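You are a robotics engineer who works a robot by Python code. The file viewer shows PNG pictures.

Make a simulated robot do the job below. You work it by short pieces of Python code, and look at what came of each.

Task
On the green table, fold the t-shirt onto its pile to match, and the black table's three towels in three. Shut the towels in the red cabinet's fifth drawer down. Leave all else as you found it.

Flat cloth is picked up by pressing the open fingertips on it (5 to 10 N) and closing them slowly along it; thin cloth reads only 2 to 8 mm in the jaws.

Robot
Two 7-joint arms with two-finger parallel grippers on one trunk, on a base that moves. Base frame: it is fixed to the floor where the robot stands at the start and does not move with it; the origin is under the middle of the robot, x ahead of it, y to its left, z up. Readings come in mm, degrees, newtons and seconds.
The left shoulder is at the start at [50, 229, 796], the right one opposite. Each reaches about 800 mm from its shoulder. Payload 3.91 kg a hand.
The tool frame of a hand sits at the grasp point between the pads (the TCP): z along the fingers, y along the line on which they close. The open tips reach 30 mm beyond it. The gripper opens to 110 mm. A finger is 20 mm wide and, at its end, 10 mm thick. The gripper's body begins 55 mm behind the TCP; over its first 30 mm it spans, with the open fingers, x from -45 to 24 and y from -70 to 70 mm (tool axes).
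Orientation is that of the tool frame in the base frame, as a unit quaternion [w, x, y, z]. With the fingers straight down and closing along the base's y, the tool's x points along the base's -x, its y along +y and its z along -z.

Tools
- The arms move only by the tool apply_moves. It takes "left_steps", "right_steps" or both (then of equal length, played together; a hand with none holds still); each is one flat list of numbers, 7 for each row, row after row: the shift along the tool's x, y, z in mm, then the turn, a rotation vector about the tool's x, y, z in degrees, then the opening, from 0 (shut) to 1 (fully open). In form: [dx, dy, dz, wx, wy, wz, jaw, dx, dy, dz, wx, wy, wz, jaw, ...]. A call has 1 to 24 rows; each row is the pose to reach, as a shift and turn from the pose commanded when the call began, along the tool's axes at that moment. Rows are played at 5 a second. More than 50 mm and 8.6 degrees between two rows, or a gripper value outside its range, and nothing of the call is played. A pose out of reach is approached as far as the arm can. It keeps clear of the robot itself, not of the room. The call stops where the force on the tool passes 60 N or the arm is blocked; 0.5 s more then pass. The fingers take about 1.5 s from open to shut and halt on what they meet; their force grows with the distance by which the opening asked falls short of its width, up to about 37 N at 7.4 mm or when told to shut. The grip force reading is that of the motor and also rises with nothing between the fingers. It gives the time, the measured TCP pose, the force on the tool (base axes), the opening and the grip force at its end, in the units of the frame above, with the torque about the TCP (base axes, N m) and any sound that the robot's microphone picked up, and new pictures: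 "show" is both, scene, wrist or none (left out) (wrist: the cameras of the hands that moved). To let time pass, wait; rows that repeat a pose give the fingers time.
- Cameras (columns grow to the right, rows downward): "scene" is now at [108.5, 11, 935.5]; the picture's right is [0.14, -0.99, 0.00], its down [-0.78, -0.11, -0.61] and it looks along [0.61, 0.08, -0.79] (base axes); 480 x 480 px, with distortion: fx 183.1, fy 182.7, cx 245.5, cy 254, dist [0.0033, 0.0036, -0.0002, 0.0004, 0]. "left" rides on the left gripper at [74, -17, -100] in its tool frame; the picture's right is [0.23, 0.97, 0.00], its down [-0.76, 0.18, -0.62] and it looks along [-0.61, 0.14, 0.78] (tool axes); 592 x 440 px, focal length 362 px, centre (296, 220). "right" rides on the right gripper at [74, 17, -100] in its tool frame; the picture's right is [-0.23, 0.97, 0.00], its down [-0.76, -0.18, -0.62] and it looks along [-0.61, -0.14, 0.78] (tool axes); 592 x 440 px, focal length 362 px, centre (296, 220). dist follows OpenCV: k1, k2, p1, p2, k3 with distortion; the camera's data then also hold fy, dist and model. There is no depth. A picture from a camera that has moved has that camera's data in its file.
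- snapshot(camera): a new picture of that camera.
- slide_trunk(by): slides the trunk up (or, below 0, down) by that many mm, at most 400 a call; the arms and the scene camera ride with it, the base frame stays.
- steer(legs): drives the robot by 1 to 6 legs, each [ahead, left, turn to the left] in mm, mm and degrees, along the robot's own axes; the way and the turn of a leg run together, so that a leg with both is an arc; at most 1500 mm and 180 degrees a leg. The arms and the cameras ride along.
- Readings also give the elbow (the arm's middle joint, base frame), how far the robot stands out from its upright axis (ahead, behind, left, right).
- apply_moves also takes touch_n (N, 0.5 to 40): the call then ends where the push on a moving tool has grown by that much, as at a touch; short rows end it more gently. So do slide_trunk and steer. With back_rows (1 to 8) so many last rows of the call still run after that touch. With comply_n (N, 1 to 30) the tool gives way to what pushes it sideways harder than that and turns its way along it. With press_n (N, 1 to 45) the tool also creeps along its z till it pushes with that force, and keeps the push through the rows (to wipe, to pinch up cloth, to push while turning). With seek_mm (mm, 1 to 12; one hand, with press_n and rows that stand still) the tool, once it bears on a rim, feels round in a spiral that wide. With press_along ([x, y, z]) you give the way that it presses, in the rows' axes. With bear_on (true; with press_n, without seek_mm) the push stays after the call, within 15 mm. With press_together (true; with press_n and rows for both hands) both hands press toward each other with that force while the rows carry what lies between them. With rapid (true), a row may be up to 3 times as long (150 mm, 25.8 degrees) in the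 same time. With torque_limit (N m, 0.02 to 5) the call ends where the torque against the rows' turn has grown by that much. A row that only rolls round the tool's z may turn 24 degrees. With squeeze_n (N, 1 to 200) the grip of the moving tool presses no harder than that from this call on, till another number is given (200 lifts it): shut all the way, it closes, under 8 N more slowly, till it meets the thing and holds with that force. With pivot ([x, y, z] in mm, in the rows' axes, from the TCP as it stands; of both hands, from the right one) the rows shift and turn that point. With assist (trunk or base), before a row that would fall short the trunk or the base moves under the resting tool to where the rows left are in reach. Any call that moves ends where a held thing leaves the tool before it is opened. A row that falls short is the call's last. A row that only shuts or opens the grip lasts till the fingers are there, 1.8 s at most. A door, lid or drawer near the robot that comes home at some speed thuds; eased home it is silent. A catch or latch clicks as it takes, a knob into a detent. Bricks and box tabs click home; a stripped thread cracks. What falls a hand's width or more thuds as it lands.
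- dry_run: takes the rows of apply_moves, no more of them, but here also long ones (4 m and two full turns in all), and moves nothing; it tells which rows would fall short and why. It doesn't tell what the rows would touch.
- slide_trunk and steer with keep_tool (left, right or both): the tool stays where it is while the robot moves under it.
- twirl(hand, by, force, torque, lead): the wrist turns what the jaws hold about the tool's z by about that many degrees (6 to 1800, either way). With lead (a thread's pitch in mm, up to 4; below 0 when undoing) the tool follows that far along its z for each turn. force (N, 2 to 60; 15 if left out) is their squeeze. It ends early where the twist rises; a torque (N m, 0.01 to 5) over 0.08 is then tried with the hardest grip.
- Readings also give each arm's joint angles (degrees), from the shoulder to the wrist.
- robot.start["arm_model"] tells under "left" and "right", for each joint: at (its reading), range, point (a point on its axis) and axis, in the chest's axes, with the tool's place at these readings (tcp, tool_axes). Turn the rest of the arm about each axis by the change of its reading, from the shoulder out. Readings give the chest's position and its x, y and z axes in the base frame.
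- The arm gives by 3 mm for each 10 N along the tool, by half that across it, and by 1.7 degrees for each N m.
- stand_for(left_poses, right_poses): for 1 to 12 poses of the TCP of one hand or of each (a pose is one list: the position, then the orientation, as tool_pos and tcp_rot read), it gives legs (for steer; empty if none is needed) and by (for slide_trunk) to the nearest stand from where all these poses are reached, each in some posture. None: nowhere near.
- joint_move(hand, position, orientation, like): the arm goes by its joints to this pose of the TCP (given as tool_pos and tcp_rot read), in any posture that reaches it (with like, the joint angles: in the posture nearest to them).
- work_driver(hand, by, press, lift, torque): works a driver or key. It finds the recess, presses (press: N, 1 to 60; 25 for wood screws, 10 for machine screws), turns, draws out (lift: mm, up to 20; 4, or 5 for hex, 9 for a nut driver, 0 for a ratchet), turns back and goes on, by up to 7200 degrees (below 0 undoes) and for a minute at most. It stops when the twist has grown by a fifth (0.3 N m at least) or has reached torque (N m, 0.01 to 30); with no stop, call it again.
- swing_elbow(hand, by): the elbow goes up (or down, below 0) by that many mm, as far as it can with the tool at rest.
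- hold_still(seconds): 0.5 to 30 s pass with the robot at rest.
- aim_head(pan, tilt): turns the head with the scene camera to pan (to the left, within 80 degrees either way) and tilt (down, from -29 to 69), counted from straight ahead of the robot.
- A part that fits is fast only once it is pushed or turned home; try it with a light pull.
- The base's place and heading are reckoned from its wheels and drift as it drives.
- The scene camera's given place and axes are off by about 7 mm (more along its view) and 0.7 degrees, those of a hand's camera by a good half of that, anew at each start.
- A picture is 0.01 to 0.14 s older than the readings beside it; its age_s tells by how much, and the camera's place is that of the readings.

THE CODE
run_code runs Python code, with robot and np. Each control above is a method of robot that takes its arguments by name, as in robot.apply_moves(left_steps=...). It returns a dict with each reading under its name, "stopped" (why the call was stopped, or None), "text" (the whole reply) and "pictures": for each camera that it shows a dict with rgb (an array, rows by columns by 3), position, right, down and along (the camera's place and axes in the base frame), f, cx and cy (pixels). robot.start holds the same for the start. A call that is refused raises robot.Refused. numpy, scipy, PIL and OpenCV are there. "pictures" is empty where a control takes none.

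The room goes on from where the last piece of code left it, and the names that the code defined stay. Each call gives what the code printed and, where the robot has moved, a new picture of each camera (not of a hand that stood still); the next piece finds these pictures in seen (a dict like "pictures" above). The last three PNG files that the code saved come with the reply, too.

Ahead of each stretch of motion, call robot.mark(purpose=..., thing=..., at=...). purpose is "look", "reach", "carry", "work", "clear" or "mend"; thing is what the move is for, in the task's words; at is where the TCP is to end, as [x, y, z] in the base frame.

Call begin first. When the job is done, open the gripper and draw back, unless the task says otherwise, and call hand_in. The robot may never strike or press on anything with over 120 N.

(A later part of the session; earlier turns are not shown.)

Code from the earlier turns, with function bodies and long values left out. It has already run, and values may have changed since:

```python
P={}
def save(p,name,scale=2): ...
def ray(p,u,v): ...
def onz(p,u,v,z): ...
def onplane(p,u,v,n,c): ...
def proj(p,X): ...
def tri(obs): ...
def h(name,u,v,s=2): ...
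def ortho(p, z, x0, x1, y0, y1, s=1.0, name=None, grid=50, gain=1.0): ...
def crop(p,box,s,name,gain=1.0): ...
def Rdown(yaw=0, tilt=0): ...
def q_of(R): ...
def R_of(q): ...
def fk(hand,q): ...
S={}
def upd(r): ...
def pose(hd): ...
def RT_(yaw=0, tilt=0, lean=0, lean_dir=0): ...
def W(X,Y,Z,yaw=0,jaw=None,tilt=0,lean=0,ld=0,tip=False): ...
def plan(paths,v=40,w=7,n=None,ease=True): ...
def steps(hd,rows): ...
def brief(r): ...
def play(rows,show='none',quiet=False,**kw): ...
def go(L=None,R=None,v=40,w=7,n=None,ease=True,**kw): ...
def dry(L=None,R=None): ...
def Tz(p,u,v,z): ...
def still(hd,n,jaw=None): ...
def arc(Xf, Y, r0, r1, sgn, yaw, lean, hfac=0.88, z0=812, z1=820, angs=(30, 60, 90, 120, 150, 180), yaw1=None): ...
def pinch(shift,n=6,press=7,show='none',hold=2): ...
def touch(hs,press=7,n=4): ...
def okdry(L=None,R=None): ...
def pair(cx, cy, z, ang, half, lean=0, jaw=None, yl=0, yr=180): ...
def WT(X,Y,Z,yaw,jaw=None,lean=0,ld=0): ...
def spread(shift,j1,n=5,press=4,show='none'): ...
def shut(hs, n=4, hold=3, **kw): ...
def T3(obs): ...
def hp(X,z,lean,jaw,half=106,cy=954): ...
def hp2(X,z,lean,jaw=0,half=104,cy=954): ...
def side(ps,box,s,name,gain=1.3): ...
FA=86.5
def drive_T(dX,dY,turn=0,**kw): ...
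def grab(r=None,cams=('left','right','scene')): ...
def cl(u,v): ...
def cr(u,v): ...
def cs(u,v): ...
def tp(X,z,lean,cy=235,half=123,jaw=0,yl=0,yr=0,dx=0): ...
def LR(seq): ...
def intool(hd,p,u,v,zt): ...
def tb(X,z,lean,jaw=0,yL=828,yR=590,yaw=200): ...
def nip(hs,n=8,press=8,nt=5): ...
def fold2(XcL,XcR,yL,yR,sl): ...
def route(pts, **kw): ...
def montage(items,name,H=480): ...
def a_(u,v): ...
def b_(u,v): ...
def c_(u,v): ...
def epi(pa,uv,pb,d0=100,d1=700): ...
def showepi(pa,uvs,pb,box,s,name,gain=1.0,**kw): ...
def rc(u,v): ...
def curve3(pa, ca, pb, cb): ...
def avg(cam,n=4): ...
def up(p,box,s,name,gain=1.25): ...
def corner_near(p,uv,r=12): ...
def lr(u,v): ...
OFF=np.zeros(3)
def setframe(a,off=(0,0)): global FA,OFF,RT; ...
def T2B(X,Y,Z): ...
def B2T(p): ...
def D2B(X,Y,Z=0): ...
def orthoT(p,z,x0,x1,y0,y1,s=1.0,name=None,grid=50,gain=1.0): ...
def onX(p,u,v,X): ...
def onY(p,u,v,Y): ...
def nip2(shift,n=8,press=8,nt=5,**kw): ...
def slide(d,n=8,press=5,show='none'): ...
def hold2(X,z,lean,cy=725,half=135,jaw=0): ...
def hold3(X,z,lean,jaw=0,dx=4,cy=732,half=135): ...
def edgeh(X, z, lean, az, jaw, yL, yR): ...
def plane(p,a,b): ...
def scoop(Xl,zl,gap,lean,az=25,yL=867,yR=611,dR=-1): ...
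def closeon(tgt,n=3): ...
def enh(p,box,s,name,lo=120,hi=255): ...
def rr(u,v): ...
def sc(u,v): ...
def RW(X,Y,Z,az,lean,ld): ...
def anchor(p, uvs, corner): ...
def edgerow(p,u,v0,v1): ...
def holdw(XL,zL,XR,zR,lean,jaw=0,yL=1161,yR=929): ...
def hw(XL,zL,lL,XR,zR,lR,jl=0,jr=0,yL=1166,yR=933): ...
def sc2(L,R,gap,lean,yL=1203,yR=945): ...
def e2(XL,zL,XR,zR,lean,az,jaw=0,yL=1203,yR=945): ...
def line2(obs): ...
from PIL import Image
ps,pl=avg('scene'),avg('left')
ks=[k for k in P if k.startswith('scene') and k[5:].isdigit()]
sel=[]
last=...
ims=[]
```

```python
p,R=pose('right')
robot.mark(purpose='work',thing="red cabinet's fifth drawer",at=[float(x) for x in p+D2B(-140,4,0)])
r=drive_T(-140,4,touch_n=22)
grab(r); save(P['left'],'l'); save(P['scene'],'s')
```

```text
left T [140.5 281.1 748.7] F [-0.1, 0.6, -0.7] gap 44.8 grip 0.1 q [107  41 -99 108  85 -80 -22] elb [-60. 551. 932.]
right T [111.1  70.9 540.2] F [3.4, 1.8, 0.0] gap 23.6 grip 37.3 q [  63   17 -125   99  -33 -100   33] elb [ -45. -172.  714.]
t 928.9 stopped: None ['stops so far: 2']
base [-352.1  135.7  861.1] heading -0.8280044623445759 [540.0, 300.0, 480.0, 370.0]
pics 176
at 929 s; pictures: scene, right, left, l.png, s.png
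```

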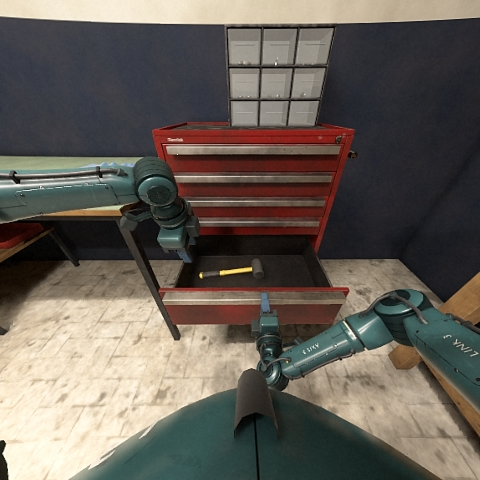

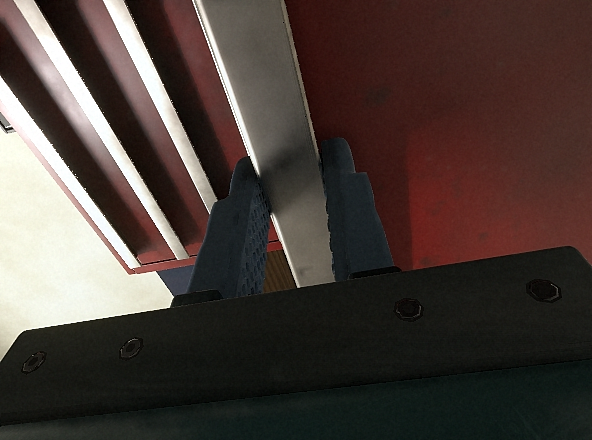

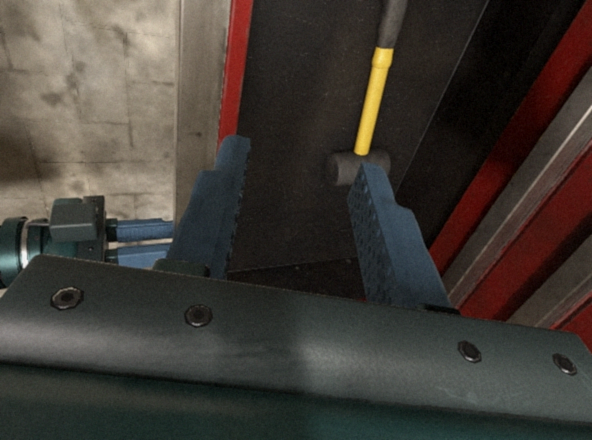

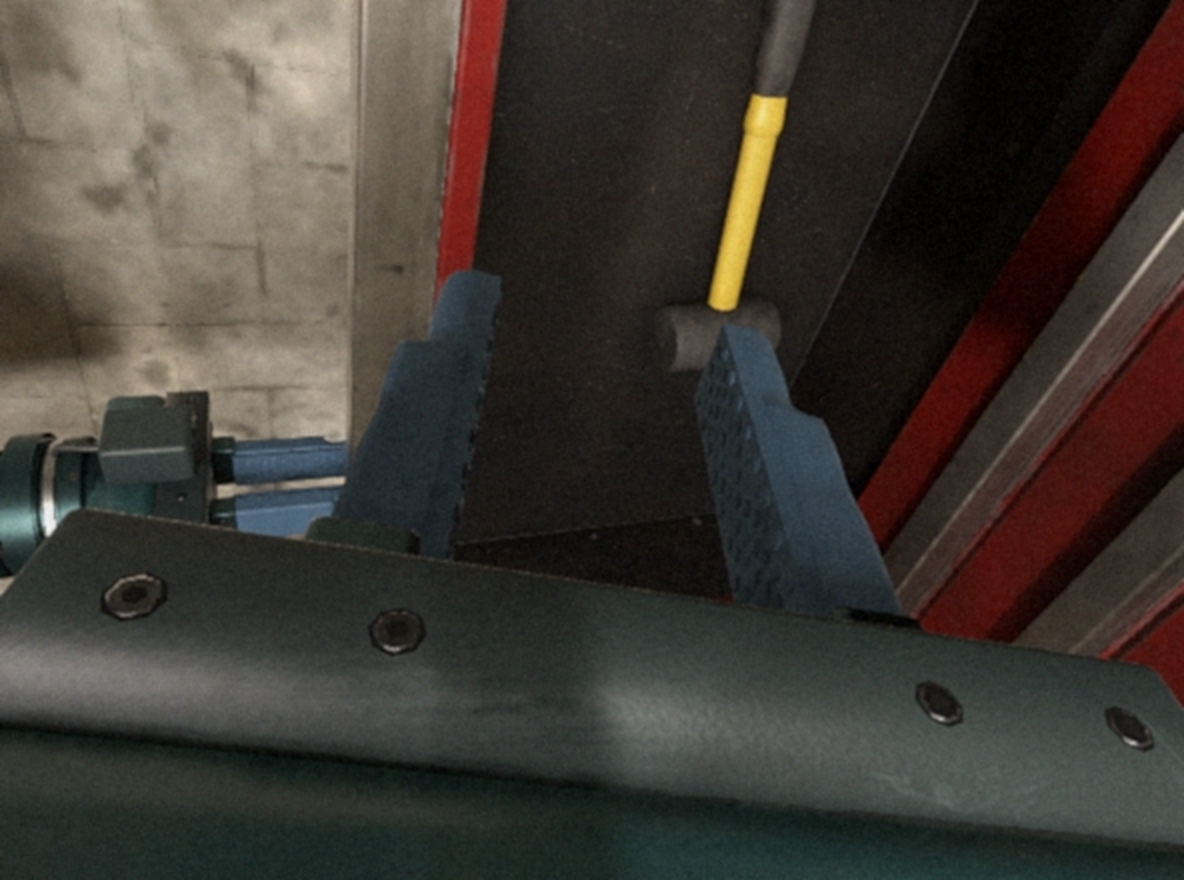

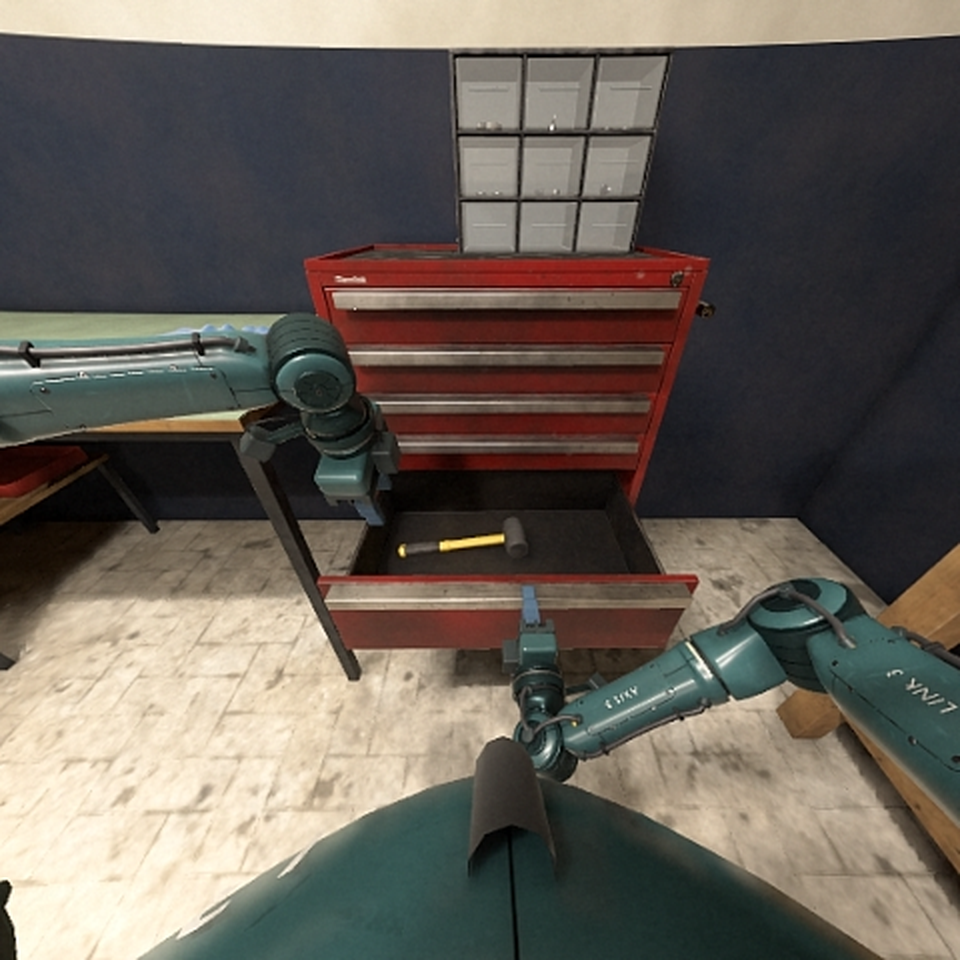

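```python
ps,pl=avg('scene'),avg('left'); P['dr_s']=ps; P['dr_l']=pl
print('front inner top',line2([(pl,500/2,20/2),(ps,480/2,576/2+3)]))
print('head near face',T3([(pl,662/2,340/2),(ps,518/2,549/2+3)]), Tz(pl,662/2,340/2,385))
print('back floor',line2([(pl,900/2,160/2),(ps,480/2,510/2+3)]))
for z in(355,365): print('floor edge right',Tz(pl,600/2,527/2,z),'back',Tz(pl,900/2,160/2,z))
print('front corners',Tz(ps,319/2,578/2+3,562),Tz(ps,696/2,578/2+3,562))
print('side tops',Tz(ps,346/2,574/2+3,540),Tz(ps,663/2,574/2+3,540))
print('table corner',Tz(ps,240/2,418/2,810))
crop(ps,(150,220,360,330),5,'a',1.8)
```

```text
front inner top [169. 552.]
head near face (array([380.,  64., 397.]), [3.0, 3.0]) [384.2  58.9 385. ]
back floor [545. 386.]
floor edge right [ 399.8 -203.1  355. ] back [575.5 215.7 355. ]
floor edge right [ 393.4 -191.6  365. ] back [565.5 218.6 365. ]
front corners [160.9 406.3 562. ] [ 152.3 -198.9  562. ]
side tops [187.7 376.4 540. ] [ 180.1 -163.   540. ]
table corner [242.6 470.2 810. ]
at 929 s; pictures: a.png
```

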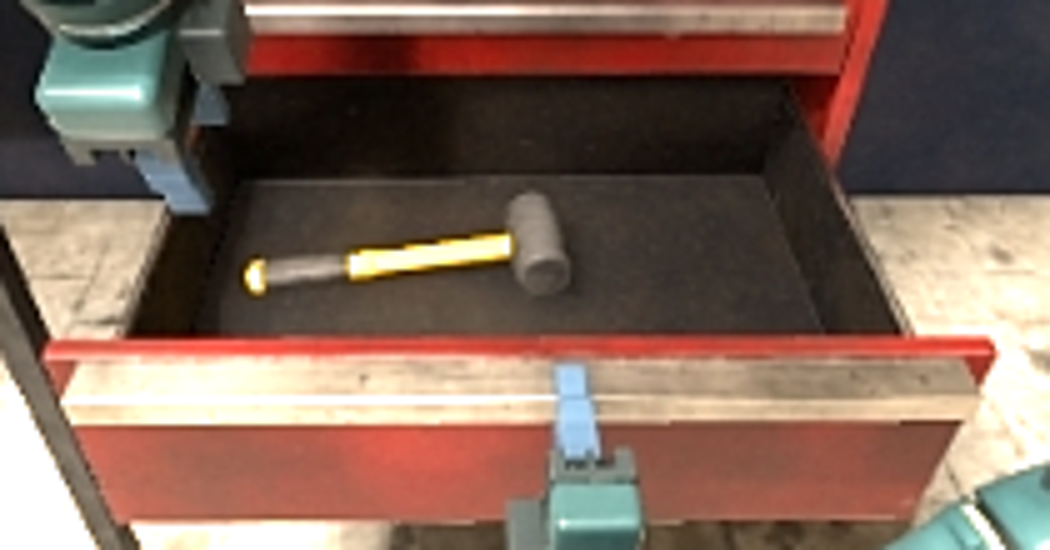

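```python
DRW=dict(front=167,head=381,cy=103,floor=362,corner=(242.6,470.2))
pathR=[WT(141,71,540,90,0.42,lean=90),WT(116,55,541,90,0.42,lean=90),WT(100,30,560,90,0.4,lean=82),WT(125,0,650,90,0.3,lean=50),WT(150,20,721,90,0.3,lean=20)]
print(okdry(R=pathR))
pathR2=[WT(141,71,540,90,0.42,lean=90),WT(112,30,541,90,0.42,lean=90),WT(100,-10,565,90,0.4,lean=78),WT(125,-10,650,90,0.3,lean=48),WT(150,20,721,90,0.3,lean=20)]
print(okdry(R=pathR2))
```

```text
right hand would fall short: row 2, 3, 4 (row 2: the arm would meet the robot's body; short by 4.0 mm and 0.0 degrees; another posture of the arm reaches the last pose; with assist the robot looks for a place from which the rows are in reach)
False
right hand would fall short: row 2, 3, 4 (row 2: the arm would meet the robot's body; short by 12.0 mm and 0.0 degrees; another posture of the arm reaches the last pose; with assist the robot looks for a place from which the rows are in reach)
False
at 929 s; pictures: scene
```

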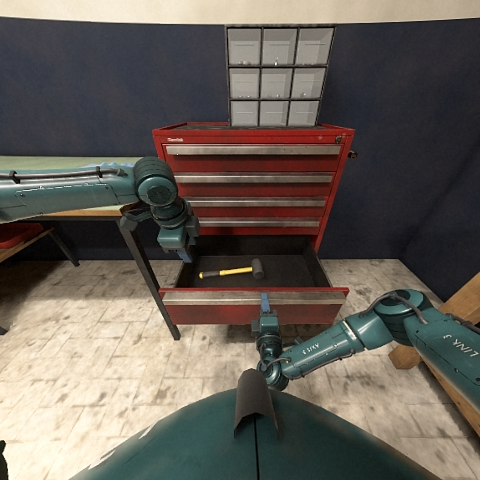

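```python
pathR=[WT(136,71,540,90,0.62,lean=88),WT(127,70,542,90,0.62,lean=74),WT(120,66,548,90,0.62,lean=58),WT(118,50,610,90,0.5,lean=42),WT(145,10,721,90,0.4,lean=20)]
ok=okdry(R=pathR); print(ok)
if ok:
    robot.mark(purpose='clear',thing="red cabinet's fifth drawer",at=[float(x) for x in pathR[-1][0]])
    r=go(R=pathR,v=35)
    robot.mark(purpose='reach',thing='the folded towels on the green table',at=[float(x) for x in T2B(400,740,1000)])
    r=upd(robot.slide_trunk(by=280)); brief(r); print(S['chest position'],S['stands out'])
    grab(); save(P['scene'],'s'); save(P['right'],'r')
```

```text
True
left T [140.7 281.  748.8] F [-0.3, 0.7, -0.5] gap 44.8 grip 0.1 q [108  41 -99 108  85 -80 -22] elb [-60. 551. 932.]
right T [134.2  10.2 749.4] F [0.0, -0.1, 0.4] gap 44.5 grip 0.0 q [ 91  36 -79 107  75 -94 -22] elb [ -46. -262.  869.]
t 932.6 stopped: None ["right joints allow a turn about the tool's z of: [200.0, -150.0]", 'stops so far: 2']
left T [ 140.6  281.1 1028.2] F [-0.3, 0.6, -0.7] gap 44.8 grip 0.0 q [108  41 -99 108  85 -80 -22] elb [ -60.  551. 1211.]
right T [ 133.9   10.1 1029. ] F [0.1, -0.3, 0.3] gap 44.5 grip 0.1 q [ 91  36 -79 107  75 -94 -22] elb [ -46. -262. 1149.]
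t 936.5 stopped: None ['stops so far: 2']
[-377.9, 184.6, 1140.2] [530.0, 300.0, 480.0, 460.0]
pics 177
at 937 s; pictures: scene, right, left, s.png, r.png
```

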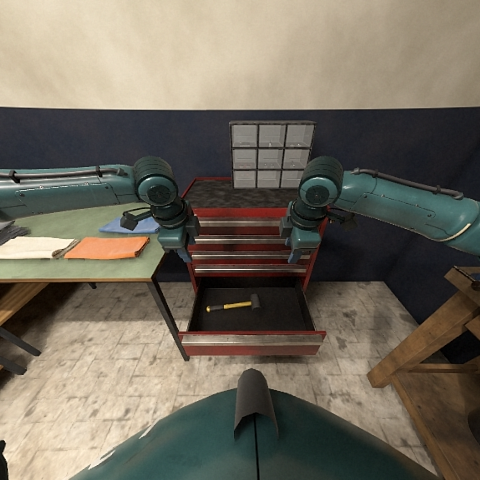

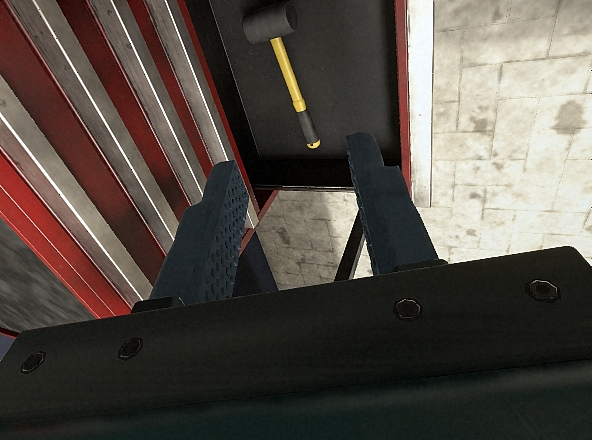

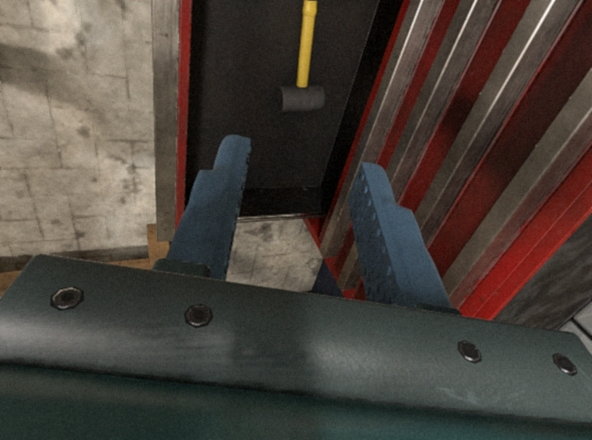

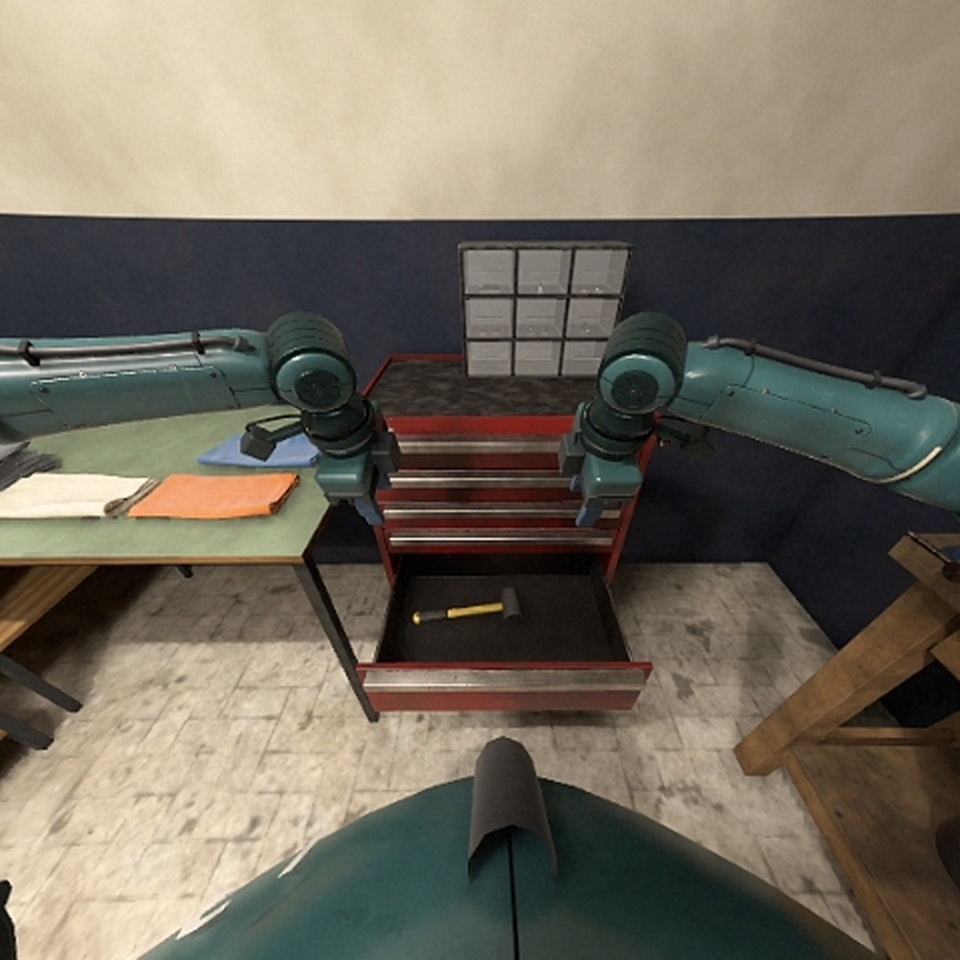

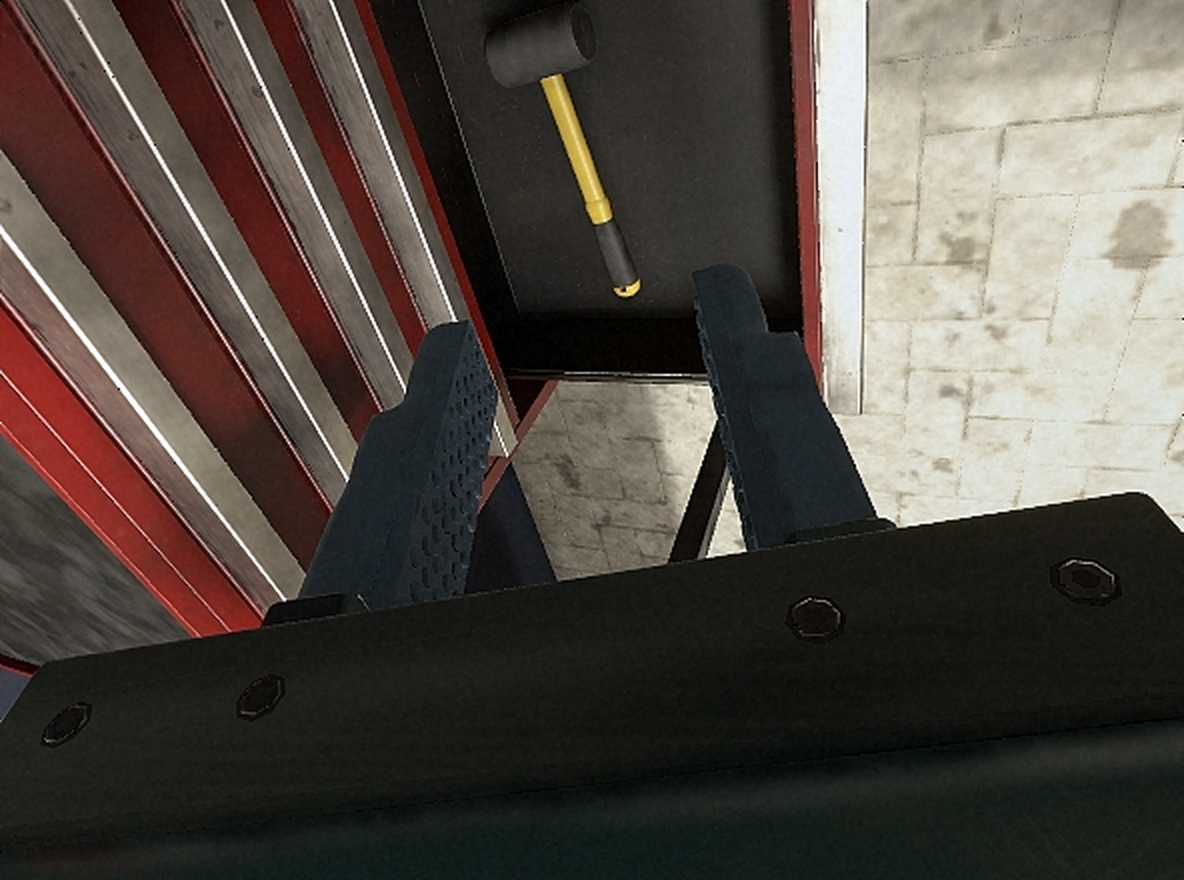

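```python
pl,pr=avg('left'),avg('right'); P['dr_l2'],P['dr_r2'],P['dr_s2']=pl,pr,avg('scene')
print('junction',T3([(pl,302,86),(pr,552/2,77/2)]),'grip',T3([(pl,310,2),(pr,601/2,220/2)]))
print('head',T3([(pl,284,98),(pr,583/2,36/2)]))
print('back floor edge',line2([(P['dr_l'],900/2,160/2),(pr,487/2,210/2)]))
print('front inner',line2([(pl,191,60),(pr,793/2,100/2),(P['dr_l'],500/2,20/2)]))
print('left floor',Tz(pr,600/2,318/2,360),'left top',Tz(pr,600/2,374/2,545))
def emu(L,R,bx,by,bz=1140):
    c=B2T(list(S['robot x, y, heading'][:2])+[S['chest position'][2]]); d=D2B(c[0]-bx,c[1]-by,c[2]-bz)
    return okdry([(p+d,Rr,j) for p,Rr,j in L],[(p+d,Rr,j) for p,Rr,j in R])
for by in (900,):
  for bx in (-130,-170):
    for cy in (720,1050):
        seq=[hold2(420,850,0,cy,100,.4),hold2(420,802,0,cy,100,.4),hold2(290,802,0,cy,100,.4),hold2(270,860,20,cy,100,.4),scoop(190,780,50,60,yL=cy+100,yR=cy-100),scoop(247,761,50,98,yL=cy+100,yR=cy-100),scoop(245,802,5,88,yL=cy+100,yR=cy-100)]
        print(bx,by,cy,emu(*LR(seq),bx,by))
```

```text
junction (array([430.,  94., 384.]), [2.4, 2.4]) grip (array([415., 253., 375.]), [4.4, 4.4])
head (array([392.,  63., 381.]), [0.5, 0.5])
back floor edge [581. 350.]
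front inner [168. 558.]
left floor [459.7 392.8 360. ] left top [383.8 349.1 545. ]
-130 900 720 True
-130 900 1050 True
left hand would fall short: row 1, 2 (row 1: the arm is stretched; short by 15.0 mm and 1.0 degrees; another posture of the arm reaches the last pose; with assist the robot looks for a place from which the rows are in reach)
-170 900 720 False
right hand would fall short: row 1, 2 (row 1: joint 2 at its end (1 is at the shoulder); short by 4.0 mm and 0.0 degrees; another posture of the arm reaches the last pose; with assist the robot looks for a place from which the rows are in reach)
-170 900 1050 False
at 937 s; pictures: scene
```

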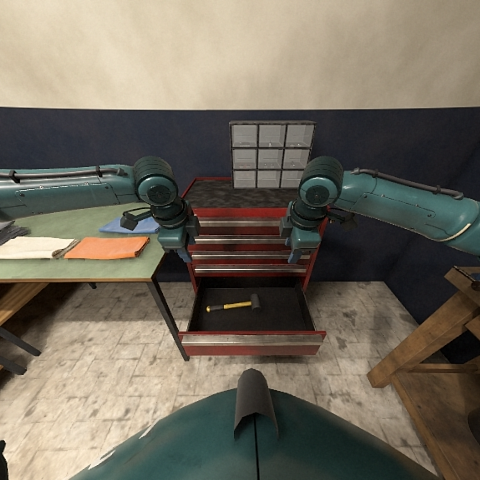

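```python
robot.mark(purpose='reach',thing='the folded towels on the green table',at=[float(x) for x in T2B(360,1000,1028)])
r=route([(-300,640,0),(-146,862,0)])
grab(r); save(P['scene'],'s')
```

```text
left T [ 341.5 1001.5 1028.9] F [-0.3, 0.7, -0.6] gap 44.8 grip 0.0 q [108  41 -99 108  85 -80 -22] elb [ 139. 1269. 1212.]
right T [ 337.5  730.9 1029.4] F [0.2, -0.4, 0.5] gap 44.5 grip 0.0 q [ 91  36 -79 107  75 -94 -22] elb [ 160.  457. 1149.]
t 943.7 stopped: None ['stops so far: 2']
base [-147.4  853.3 1140.2] heading -0.2280044623445754 [530.0, 300.0, 480.0, 460.0]
pics 178
at 944 s; pictures: scene, right, left, s.png
```

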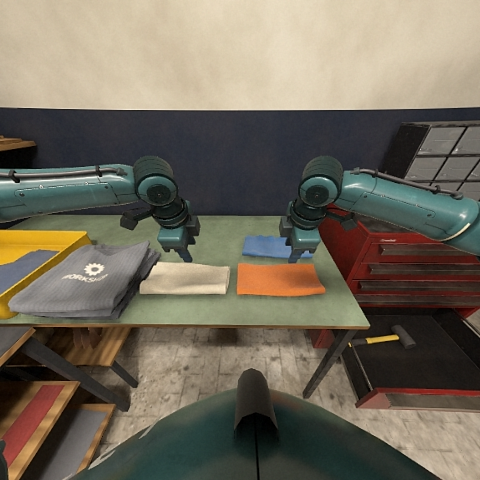

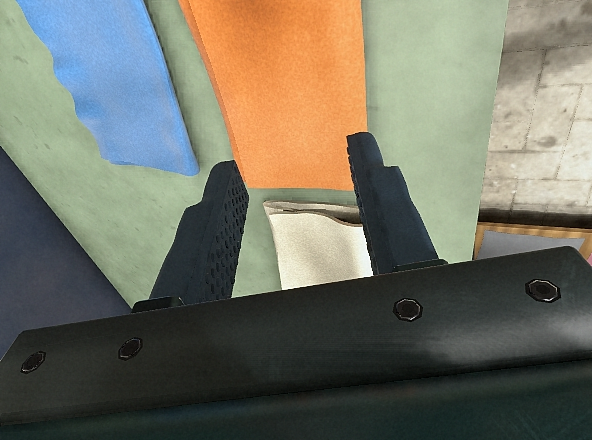

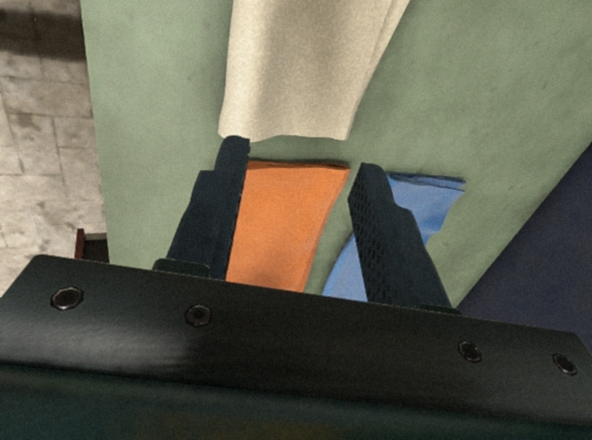

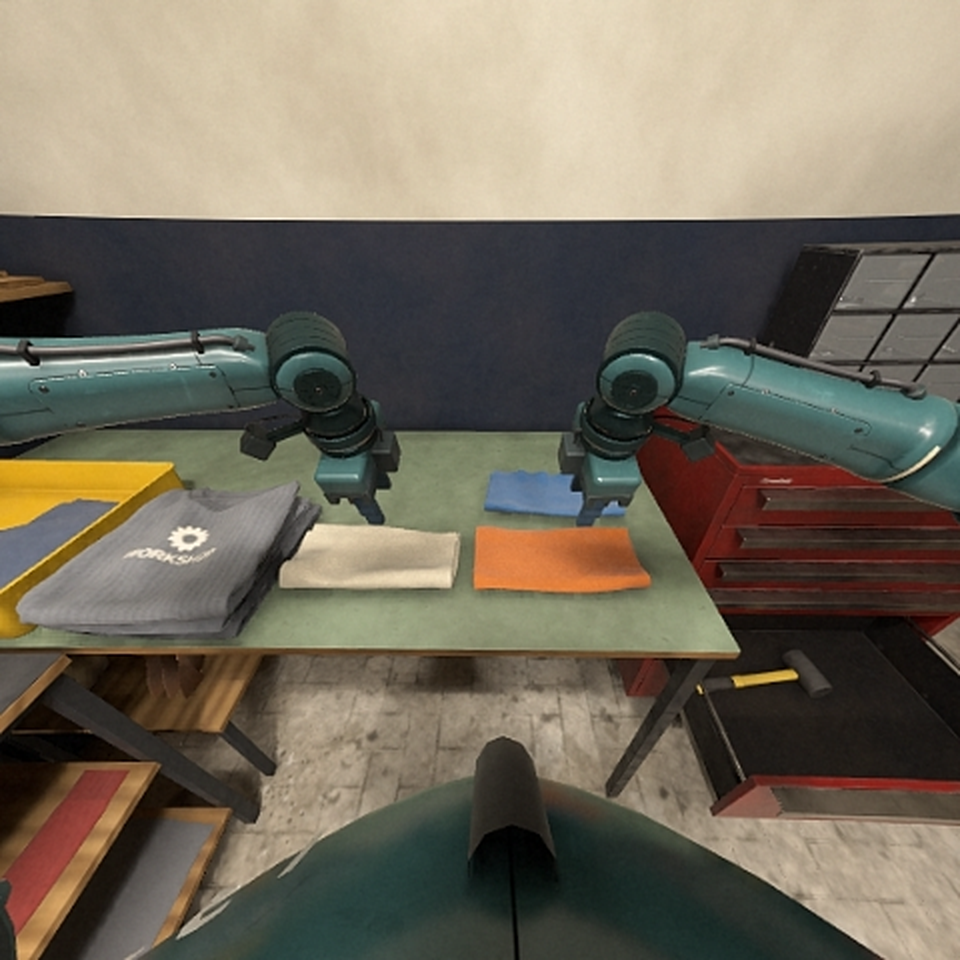

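```python
ps=avg('scene'); pl=avg('left'); pr=avg('right')
uv=[(u,edgerow(ps,u,315,335)) for u in (60,100,150,200,250,300,340)]
print(uv); OLD=(FA,OFF.copy())
anchor(ps,uv,(369,326.8))
print('base',B2T(list(S['robot x, y, heading'][:2])+[0]),S['robot x, y, heading'][2]-FA)
print('edge wrist',Tz(pl,90,80,800),Tz(pl,107,250,800),Tz(pr,503,60,800),Tz(pr,474,250,800))
orthoT(ps,815,200,800,480,1400,1.4,'a')
orthoT(pl,806,200,800,480,1200,1.4,'b')
orthoT(pr,806,200,800,600,1300,1.4,'c')
```

```text
[(60, np.float64(323.5)), (100, np.float64(323.5)), (150, np.float64(323.5)), (200, np.float64(324.5)), (250, np.float64(324.5)), (300, np.float64(325.5)), (340, np.float64(325.5))]
frame -7.58 [57. -8.  0.] [-0.7 -0.1  1.  -0.6  1.  -0.3  1.3 -1.5]
base [-149.8  844.4    0. ] 0.7820706462168312
edge wrist [256.1 949.8 800. ] [254.1 764.1 800. ] [257.4 764.3 800. ] [258.5 966.6 800. ]
at 944 s; pictures: a.png, b.png, c.png
```

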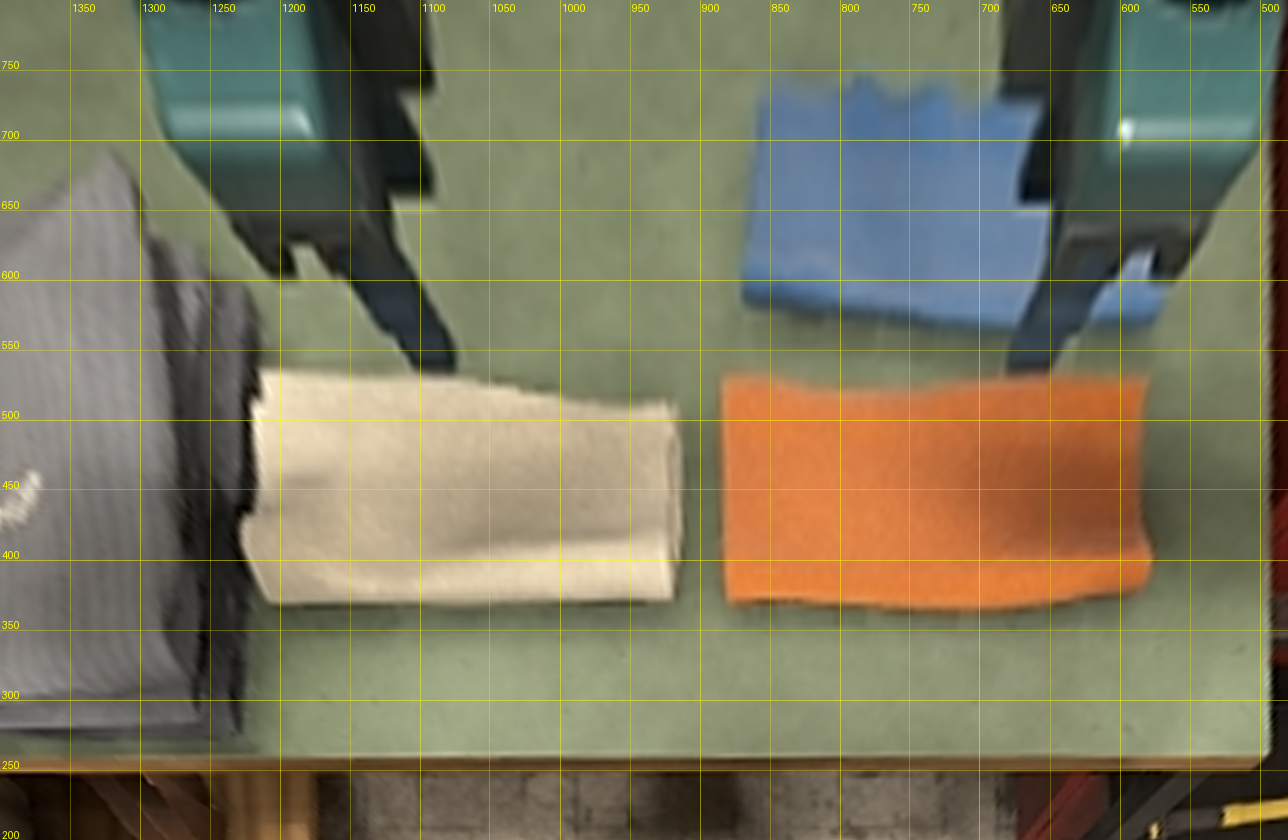

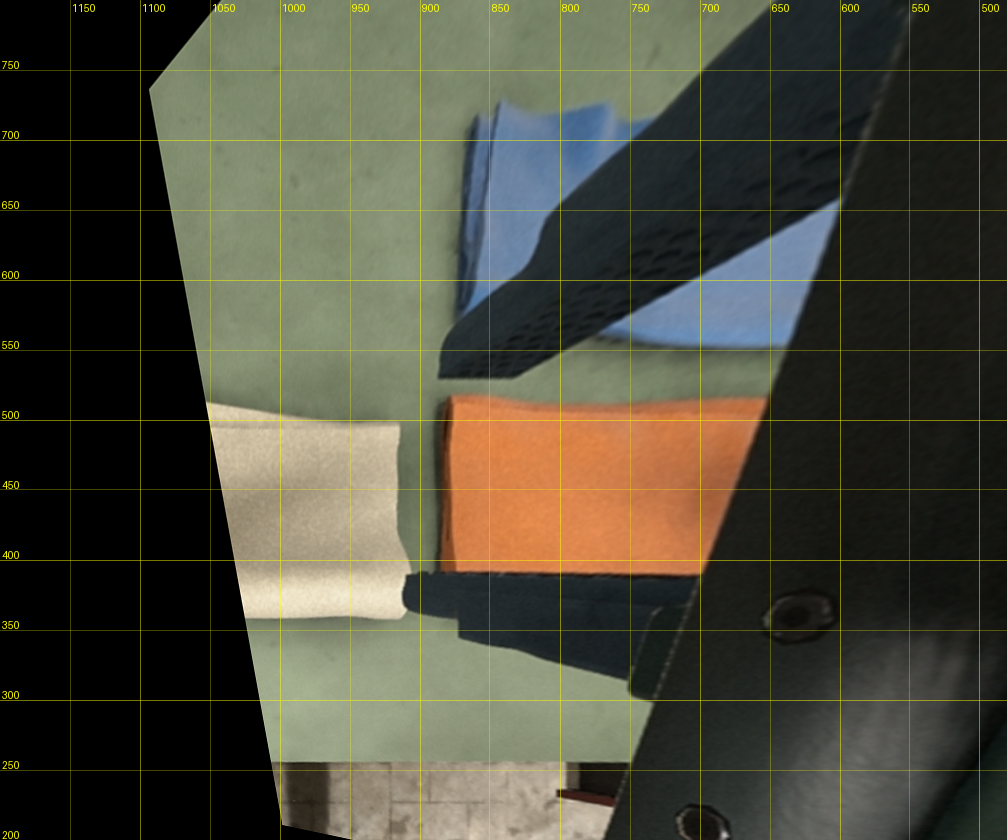

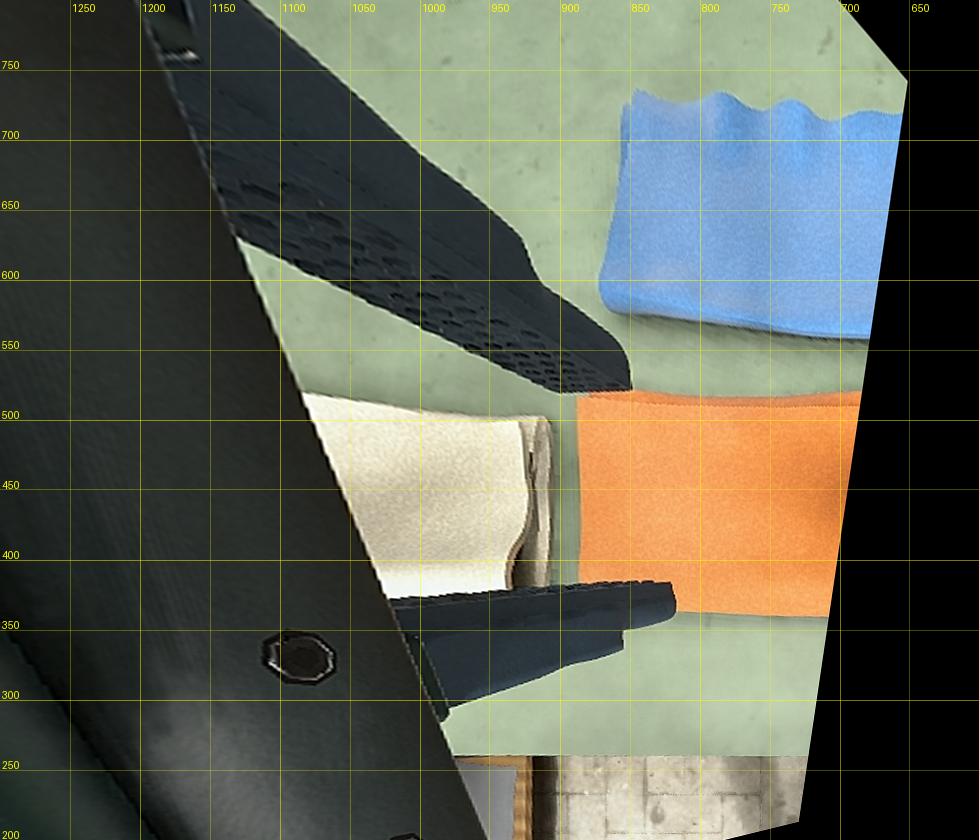

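```python
def emu2(seq,bx,by,bz=1140): return emu(*LR(seq),bx,by,bz)
for bx,by in((-150,844),(-125,895)):
  for ln in(0,8):
    seq=[hold2(435,850,ln,1067,85,.3),hold2(435,802,ln,1067,85,.3),hold2(295,802,ln,1050,85,.3),hold2(340,870,ln,900,100,.3),hold2(435,840,ln,735,90,.3),hold2(435,802,ln,735,90,.3),hold2(295,802,ln,735,90,.3)]
    print(bx,by,ln,emu2(seq,bx,by))
```

```text
right hand would fall short: row 1, 2, 3 (row 1: joint 2 at its end (1 is at the shoulder); short by 45.0 mm and 3.0 degrees; another posture of the arm reaches the last pose; with assist the robot looks for a place from which the rows are in reach)
-150 844 0 False
right hand would fall short: row 1, 2 (row 1: joint 2 at its end (1 is at the shoulder); short by 23.0 mm and 1.0 degrees; another posture of the arm reaches the last pose; with assist the robot looks for a place from which the rows are in reach)
-150 844 8 False
-125 895 0 True
-125 895 8 True
at 944 s; pictures: scene
```

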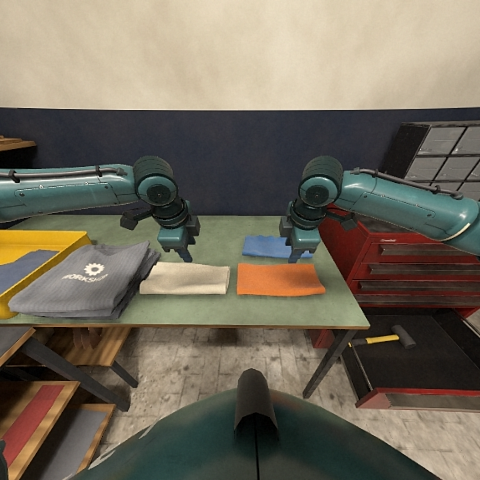

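```python
tg=hold2(437,835,0,1062,85,.3)
robot.mark(purpose='reach',thing='white towel',at=[float(x) for x in tg[0][0]])
r=route([(-123,898,0)])
seq=[hold2(425,920,6,1040,90,.33),tg]
if okdry(*LR(seq)): r=go(*LR(seq))
grab(); save(P['scene'],'s')
```

```text
left T [ 364.8 1048.  1028.5] F [0.0, 0.7, -0.6] gap 44.8 grip 0.1 q [108  41 -99 108  85 -80 -22] elb [ 161. 1315. 1212.]
right T [ 362.2  777.4 1029. ] F [0.2, -0.3, 0.3] gap 44.5 grip 0.0 q [ 91  36 -79 107  75 -94 -22] elb [ 186.  503. 1149.]
t 945.1 stopped: None ['stops so far: 2']
base [-125.5  897.4 1140.4] heading -0.417929353783169 [540.0, 300.0, 480.0, 460.0]
left T [ 436.9 1147.2  864.5] F [-0.3, 0.3, -0.2] gap 34.6 grip 0.1 q [  88   37 -103   71   93  -76  -56] elb [ 185. 1296. 1127.]
right T [436.6 976.8 864.8] F [0.1, -0.3, 0.4] gap 34.6 grip 0.1 q [ 79 -19 -83  24  76 -85 -48] elb [ 205.  789. 1087.]
t 947.5 stopped: None ["left joints allow a turn about the tool's z of: [110.0, -230.0]", "right joints allow a turn about the tool's z of: [220.0, -120.0]", 'stops so far: 2']
pics 179
at 948 s; pictures: scene, right, left, s.png
```

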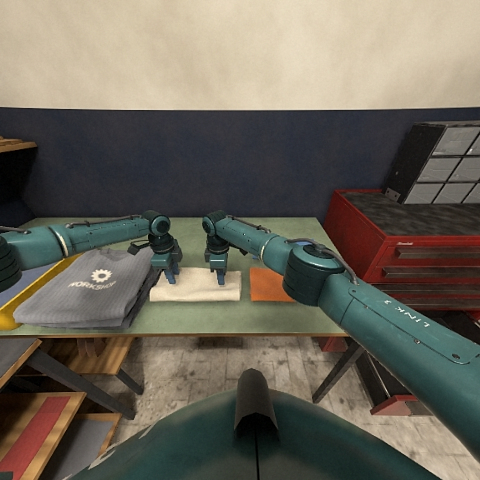

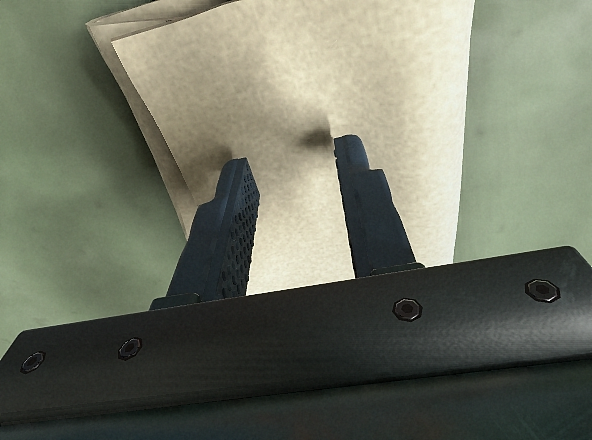

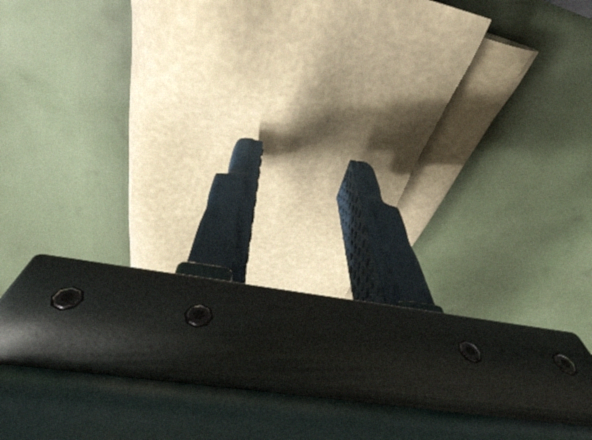

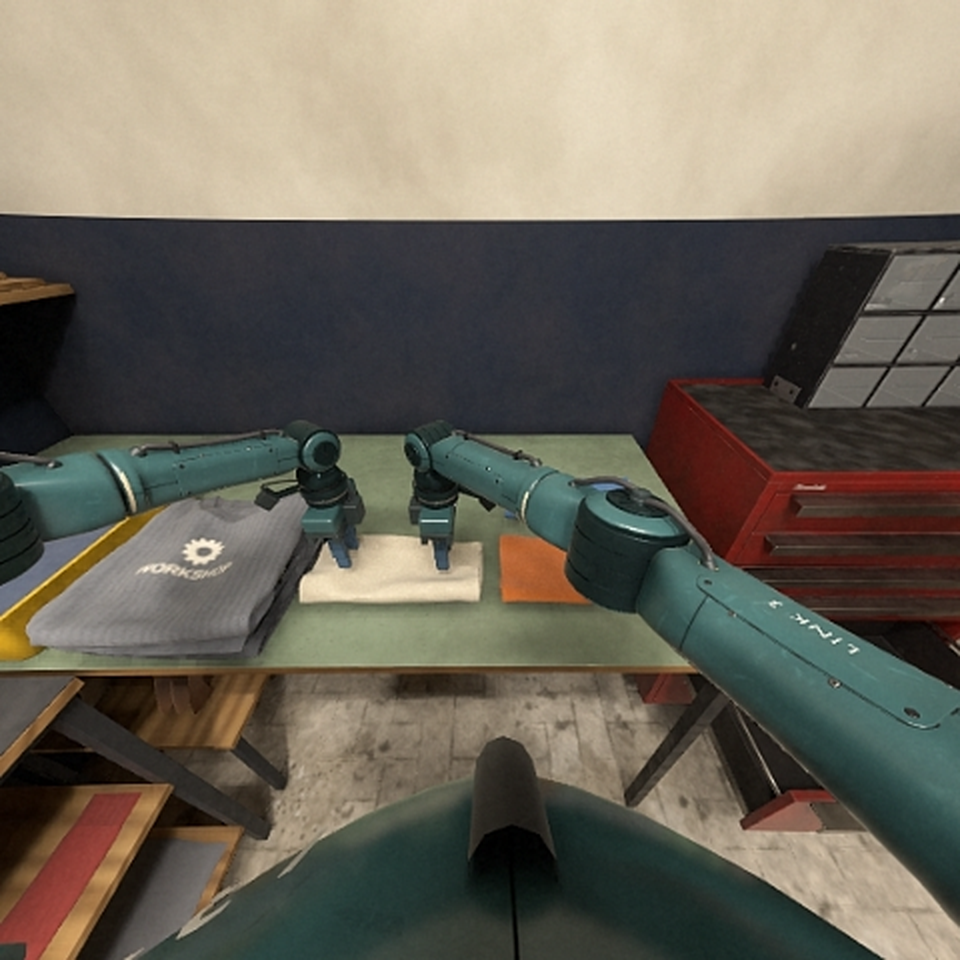

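```python
pl,pr,ps=P['left'],P['right'],avg('scene')
for z in(810,820):
    print(z,'L',Tz(pl,132,20,z),Tz(pl,129,130,z),Tz(pl,131,250,z),'R',Tz(pr,473,20,z),Tz(pr,465,130,z),Tz(pr,454,250,z))
print('top corner left',T3([(pr,112,41),(ps,313/2,535/2+3)]),'top corner right',T3([(pl,492,19),(ps,477/2,543/2+3)]))
print([Tz(ps,u,edgerow(ps,u,325,340),810).round() for u in(60,150,250,330)])
crop(ps,(130,250,270,320),8,'a')
```

```text
810 L [ 364.5 1180.8  810. ] [ 360.8 1134.2  810. ] [ 357.6 1056.4  810. ] R [358.8 944.1 810. ] [359.1 989.7 810. ] [ 360.9 1066.1  810. ]
820 L [ 368.  1183.4  820. ] [ 364.5 1139.7  820. ] [ 361.6 1066.9  820. ] R [362.7 941.5 820. ] [363.  984.1 820. ] [ 364.7 1055.6  820. ]
top corner left (array([ 235.,  945., 1168.]), [99.3, 99.3]) top corner right (array([ 633., 1066.,  623.]), [138.7, 138.7])
[array([ 260., 1410.,  810.]), array([ 261., 1164.,  810.]), array([263., 885., 810.]), array([263., 661., 810.])]
at 948 s; pictures: a.png
```

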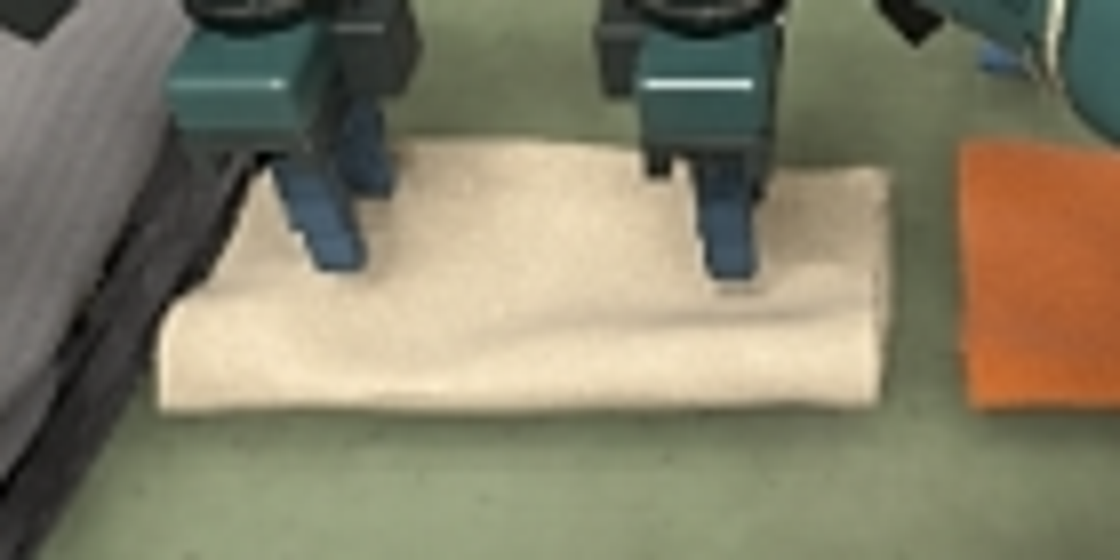

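```python
tg=hold2(444,809,0,1062,85,.3)
robot.mark(purpose='carry',thing='white towel',at=[float(x) for x in hold2(294,803,0,1047,85,.3)[0][0]])
r=go(*LR([tg]),v=15)
r=touch(('left','right'),press=4,n=4)
grab(cams=('left','right')); b0=(P['left'],P['right'])
r=slide({'left':(-45,-15),'right':(-45,-15)},n=5,press=4)
grab()
Image.fromarray(np.vstack([np.hstack([b0[0]['rgb'],b0[1]['rgb']]),np.hstack([P['left']['rgb'],P['right']['rgb']])])).save('a.png')
crop(P['scene'],(130,250,290,340),7,'b')
```

```text
left T [ 443.9 1147.   840.5] F [-0.9, 0.9, 2.1] gap 32.7 grip 0.3 q [  85   34 -103   66   93  -74  -58] elb [ 191. 1285. 1113.]
right T [441.6 975.8 844. ] F [0.1, -0.2, 0.8] gap 32.7 grip 0.0 q [ 77 -23 -83  14  75 -81 -52] elb [ 194.  808. 1082.]
t 949.0 stopped: None ['right hand out of reach, approached as far as the arm can: row 4 (row 4: joint 2 at its end (1 is at the shoulder); short by 5.0 mm and 0.0 degrees)', "left joints allow a turn about the tool's z of: [110.0, -230.0]", "right joints allow a turn about the tool's z of: [220.0, -120.0]", 'stops so far: 2']
left T [ 443.7 1146.8  839.6] F [-0.8, 0.7, 3.6] gap 32.7 grip 0.1 q [  85   34 -103   66   93  -74  -58] elb [ 191. 1285. 1112.]
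right T [441.2 976.  840.8] F [0.7, -0.3, 2.7] gap 32.7 grip 0.0 q [ 77 -24 -83  13  75 -81 -52] elb [ 193.  811. 1081.]
t 950.1 stopped: None ["left joints allow a turn about the tool's z of: [110.0, -230.0]", "right joints allow a turn about the tool's z of: [220.0, -120.0]", 'stops so far: 2']
pics 180
left T [ 400.1 1131.9  839.3] F [1.5, 0.5, 4.0] gap 32.7 grip 0.1 q [  86   40 -104   81   89  -73  -48] elb [ 174. 1311. 1116.]
right T [396.5 961.  839.2] F [1.2, 0.2, 3.3] gap 32.7 grip 0.0 q [ 74  -6 -84  52  72 -85 -32] elb [ 218.  718. 1056.]
t 951.6 stopped: None ["left joints allow a turn about the tool's z of: [120.0, -220.0]", "right joints allow a turn about the tool's z of: [210.0, -140.0]", 'stops so far: 2']
pics 181
at 952 s; pictures: scene, right, left, a.png, b.png
```

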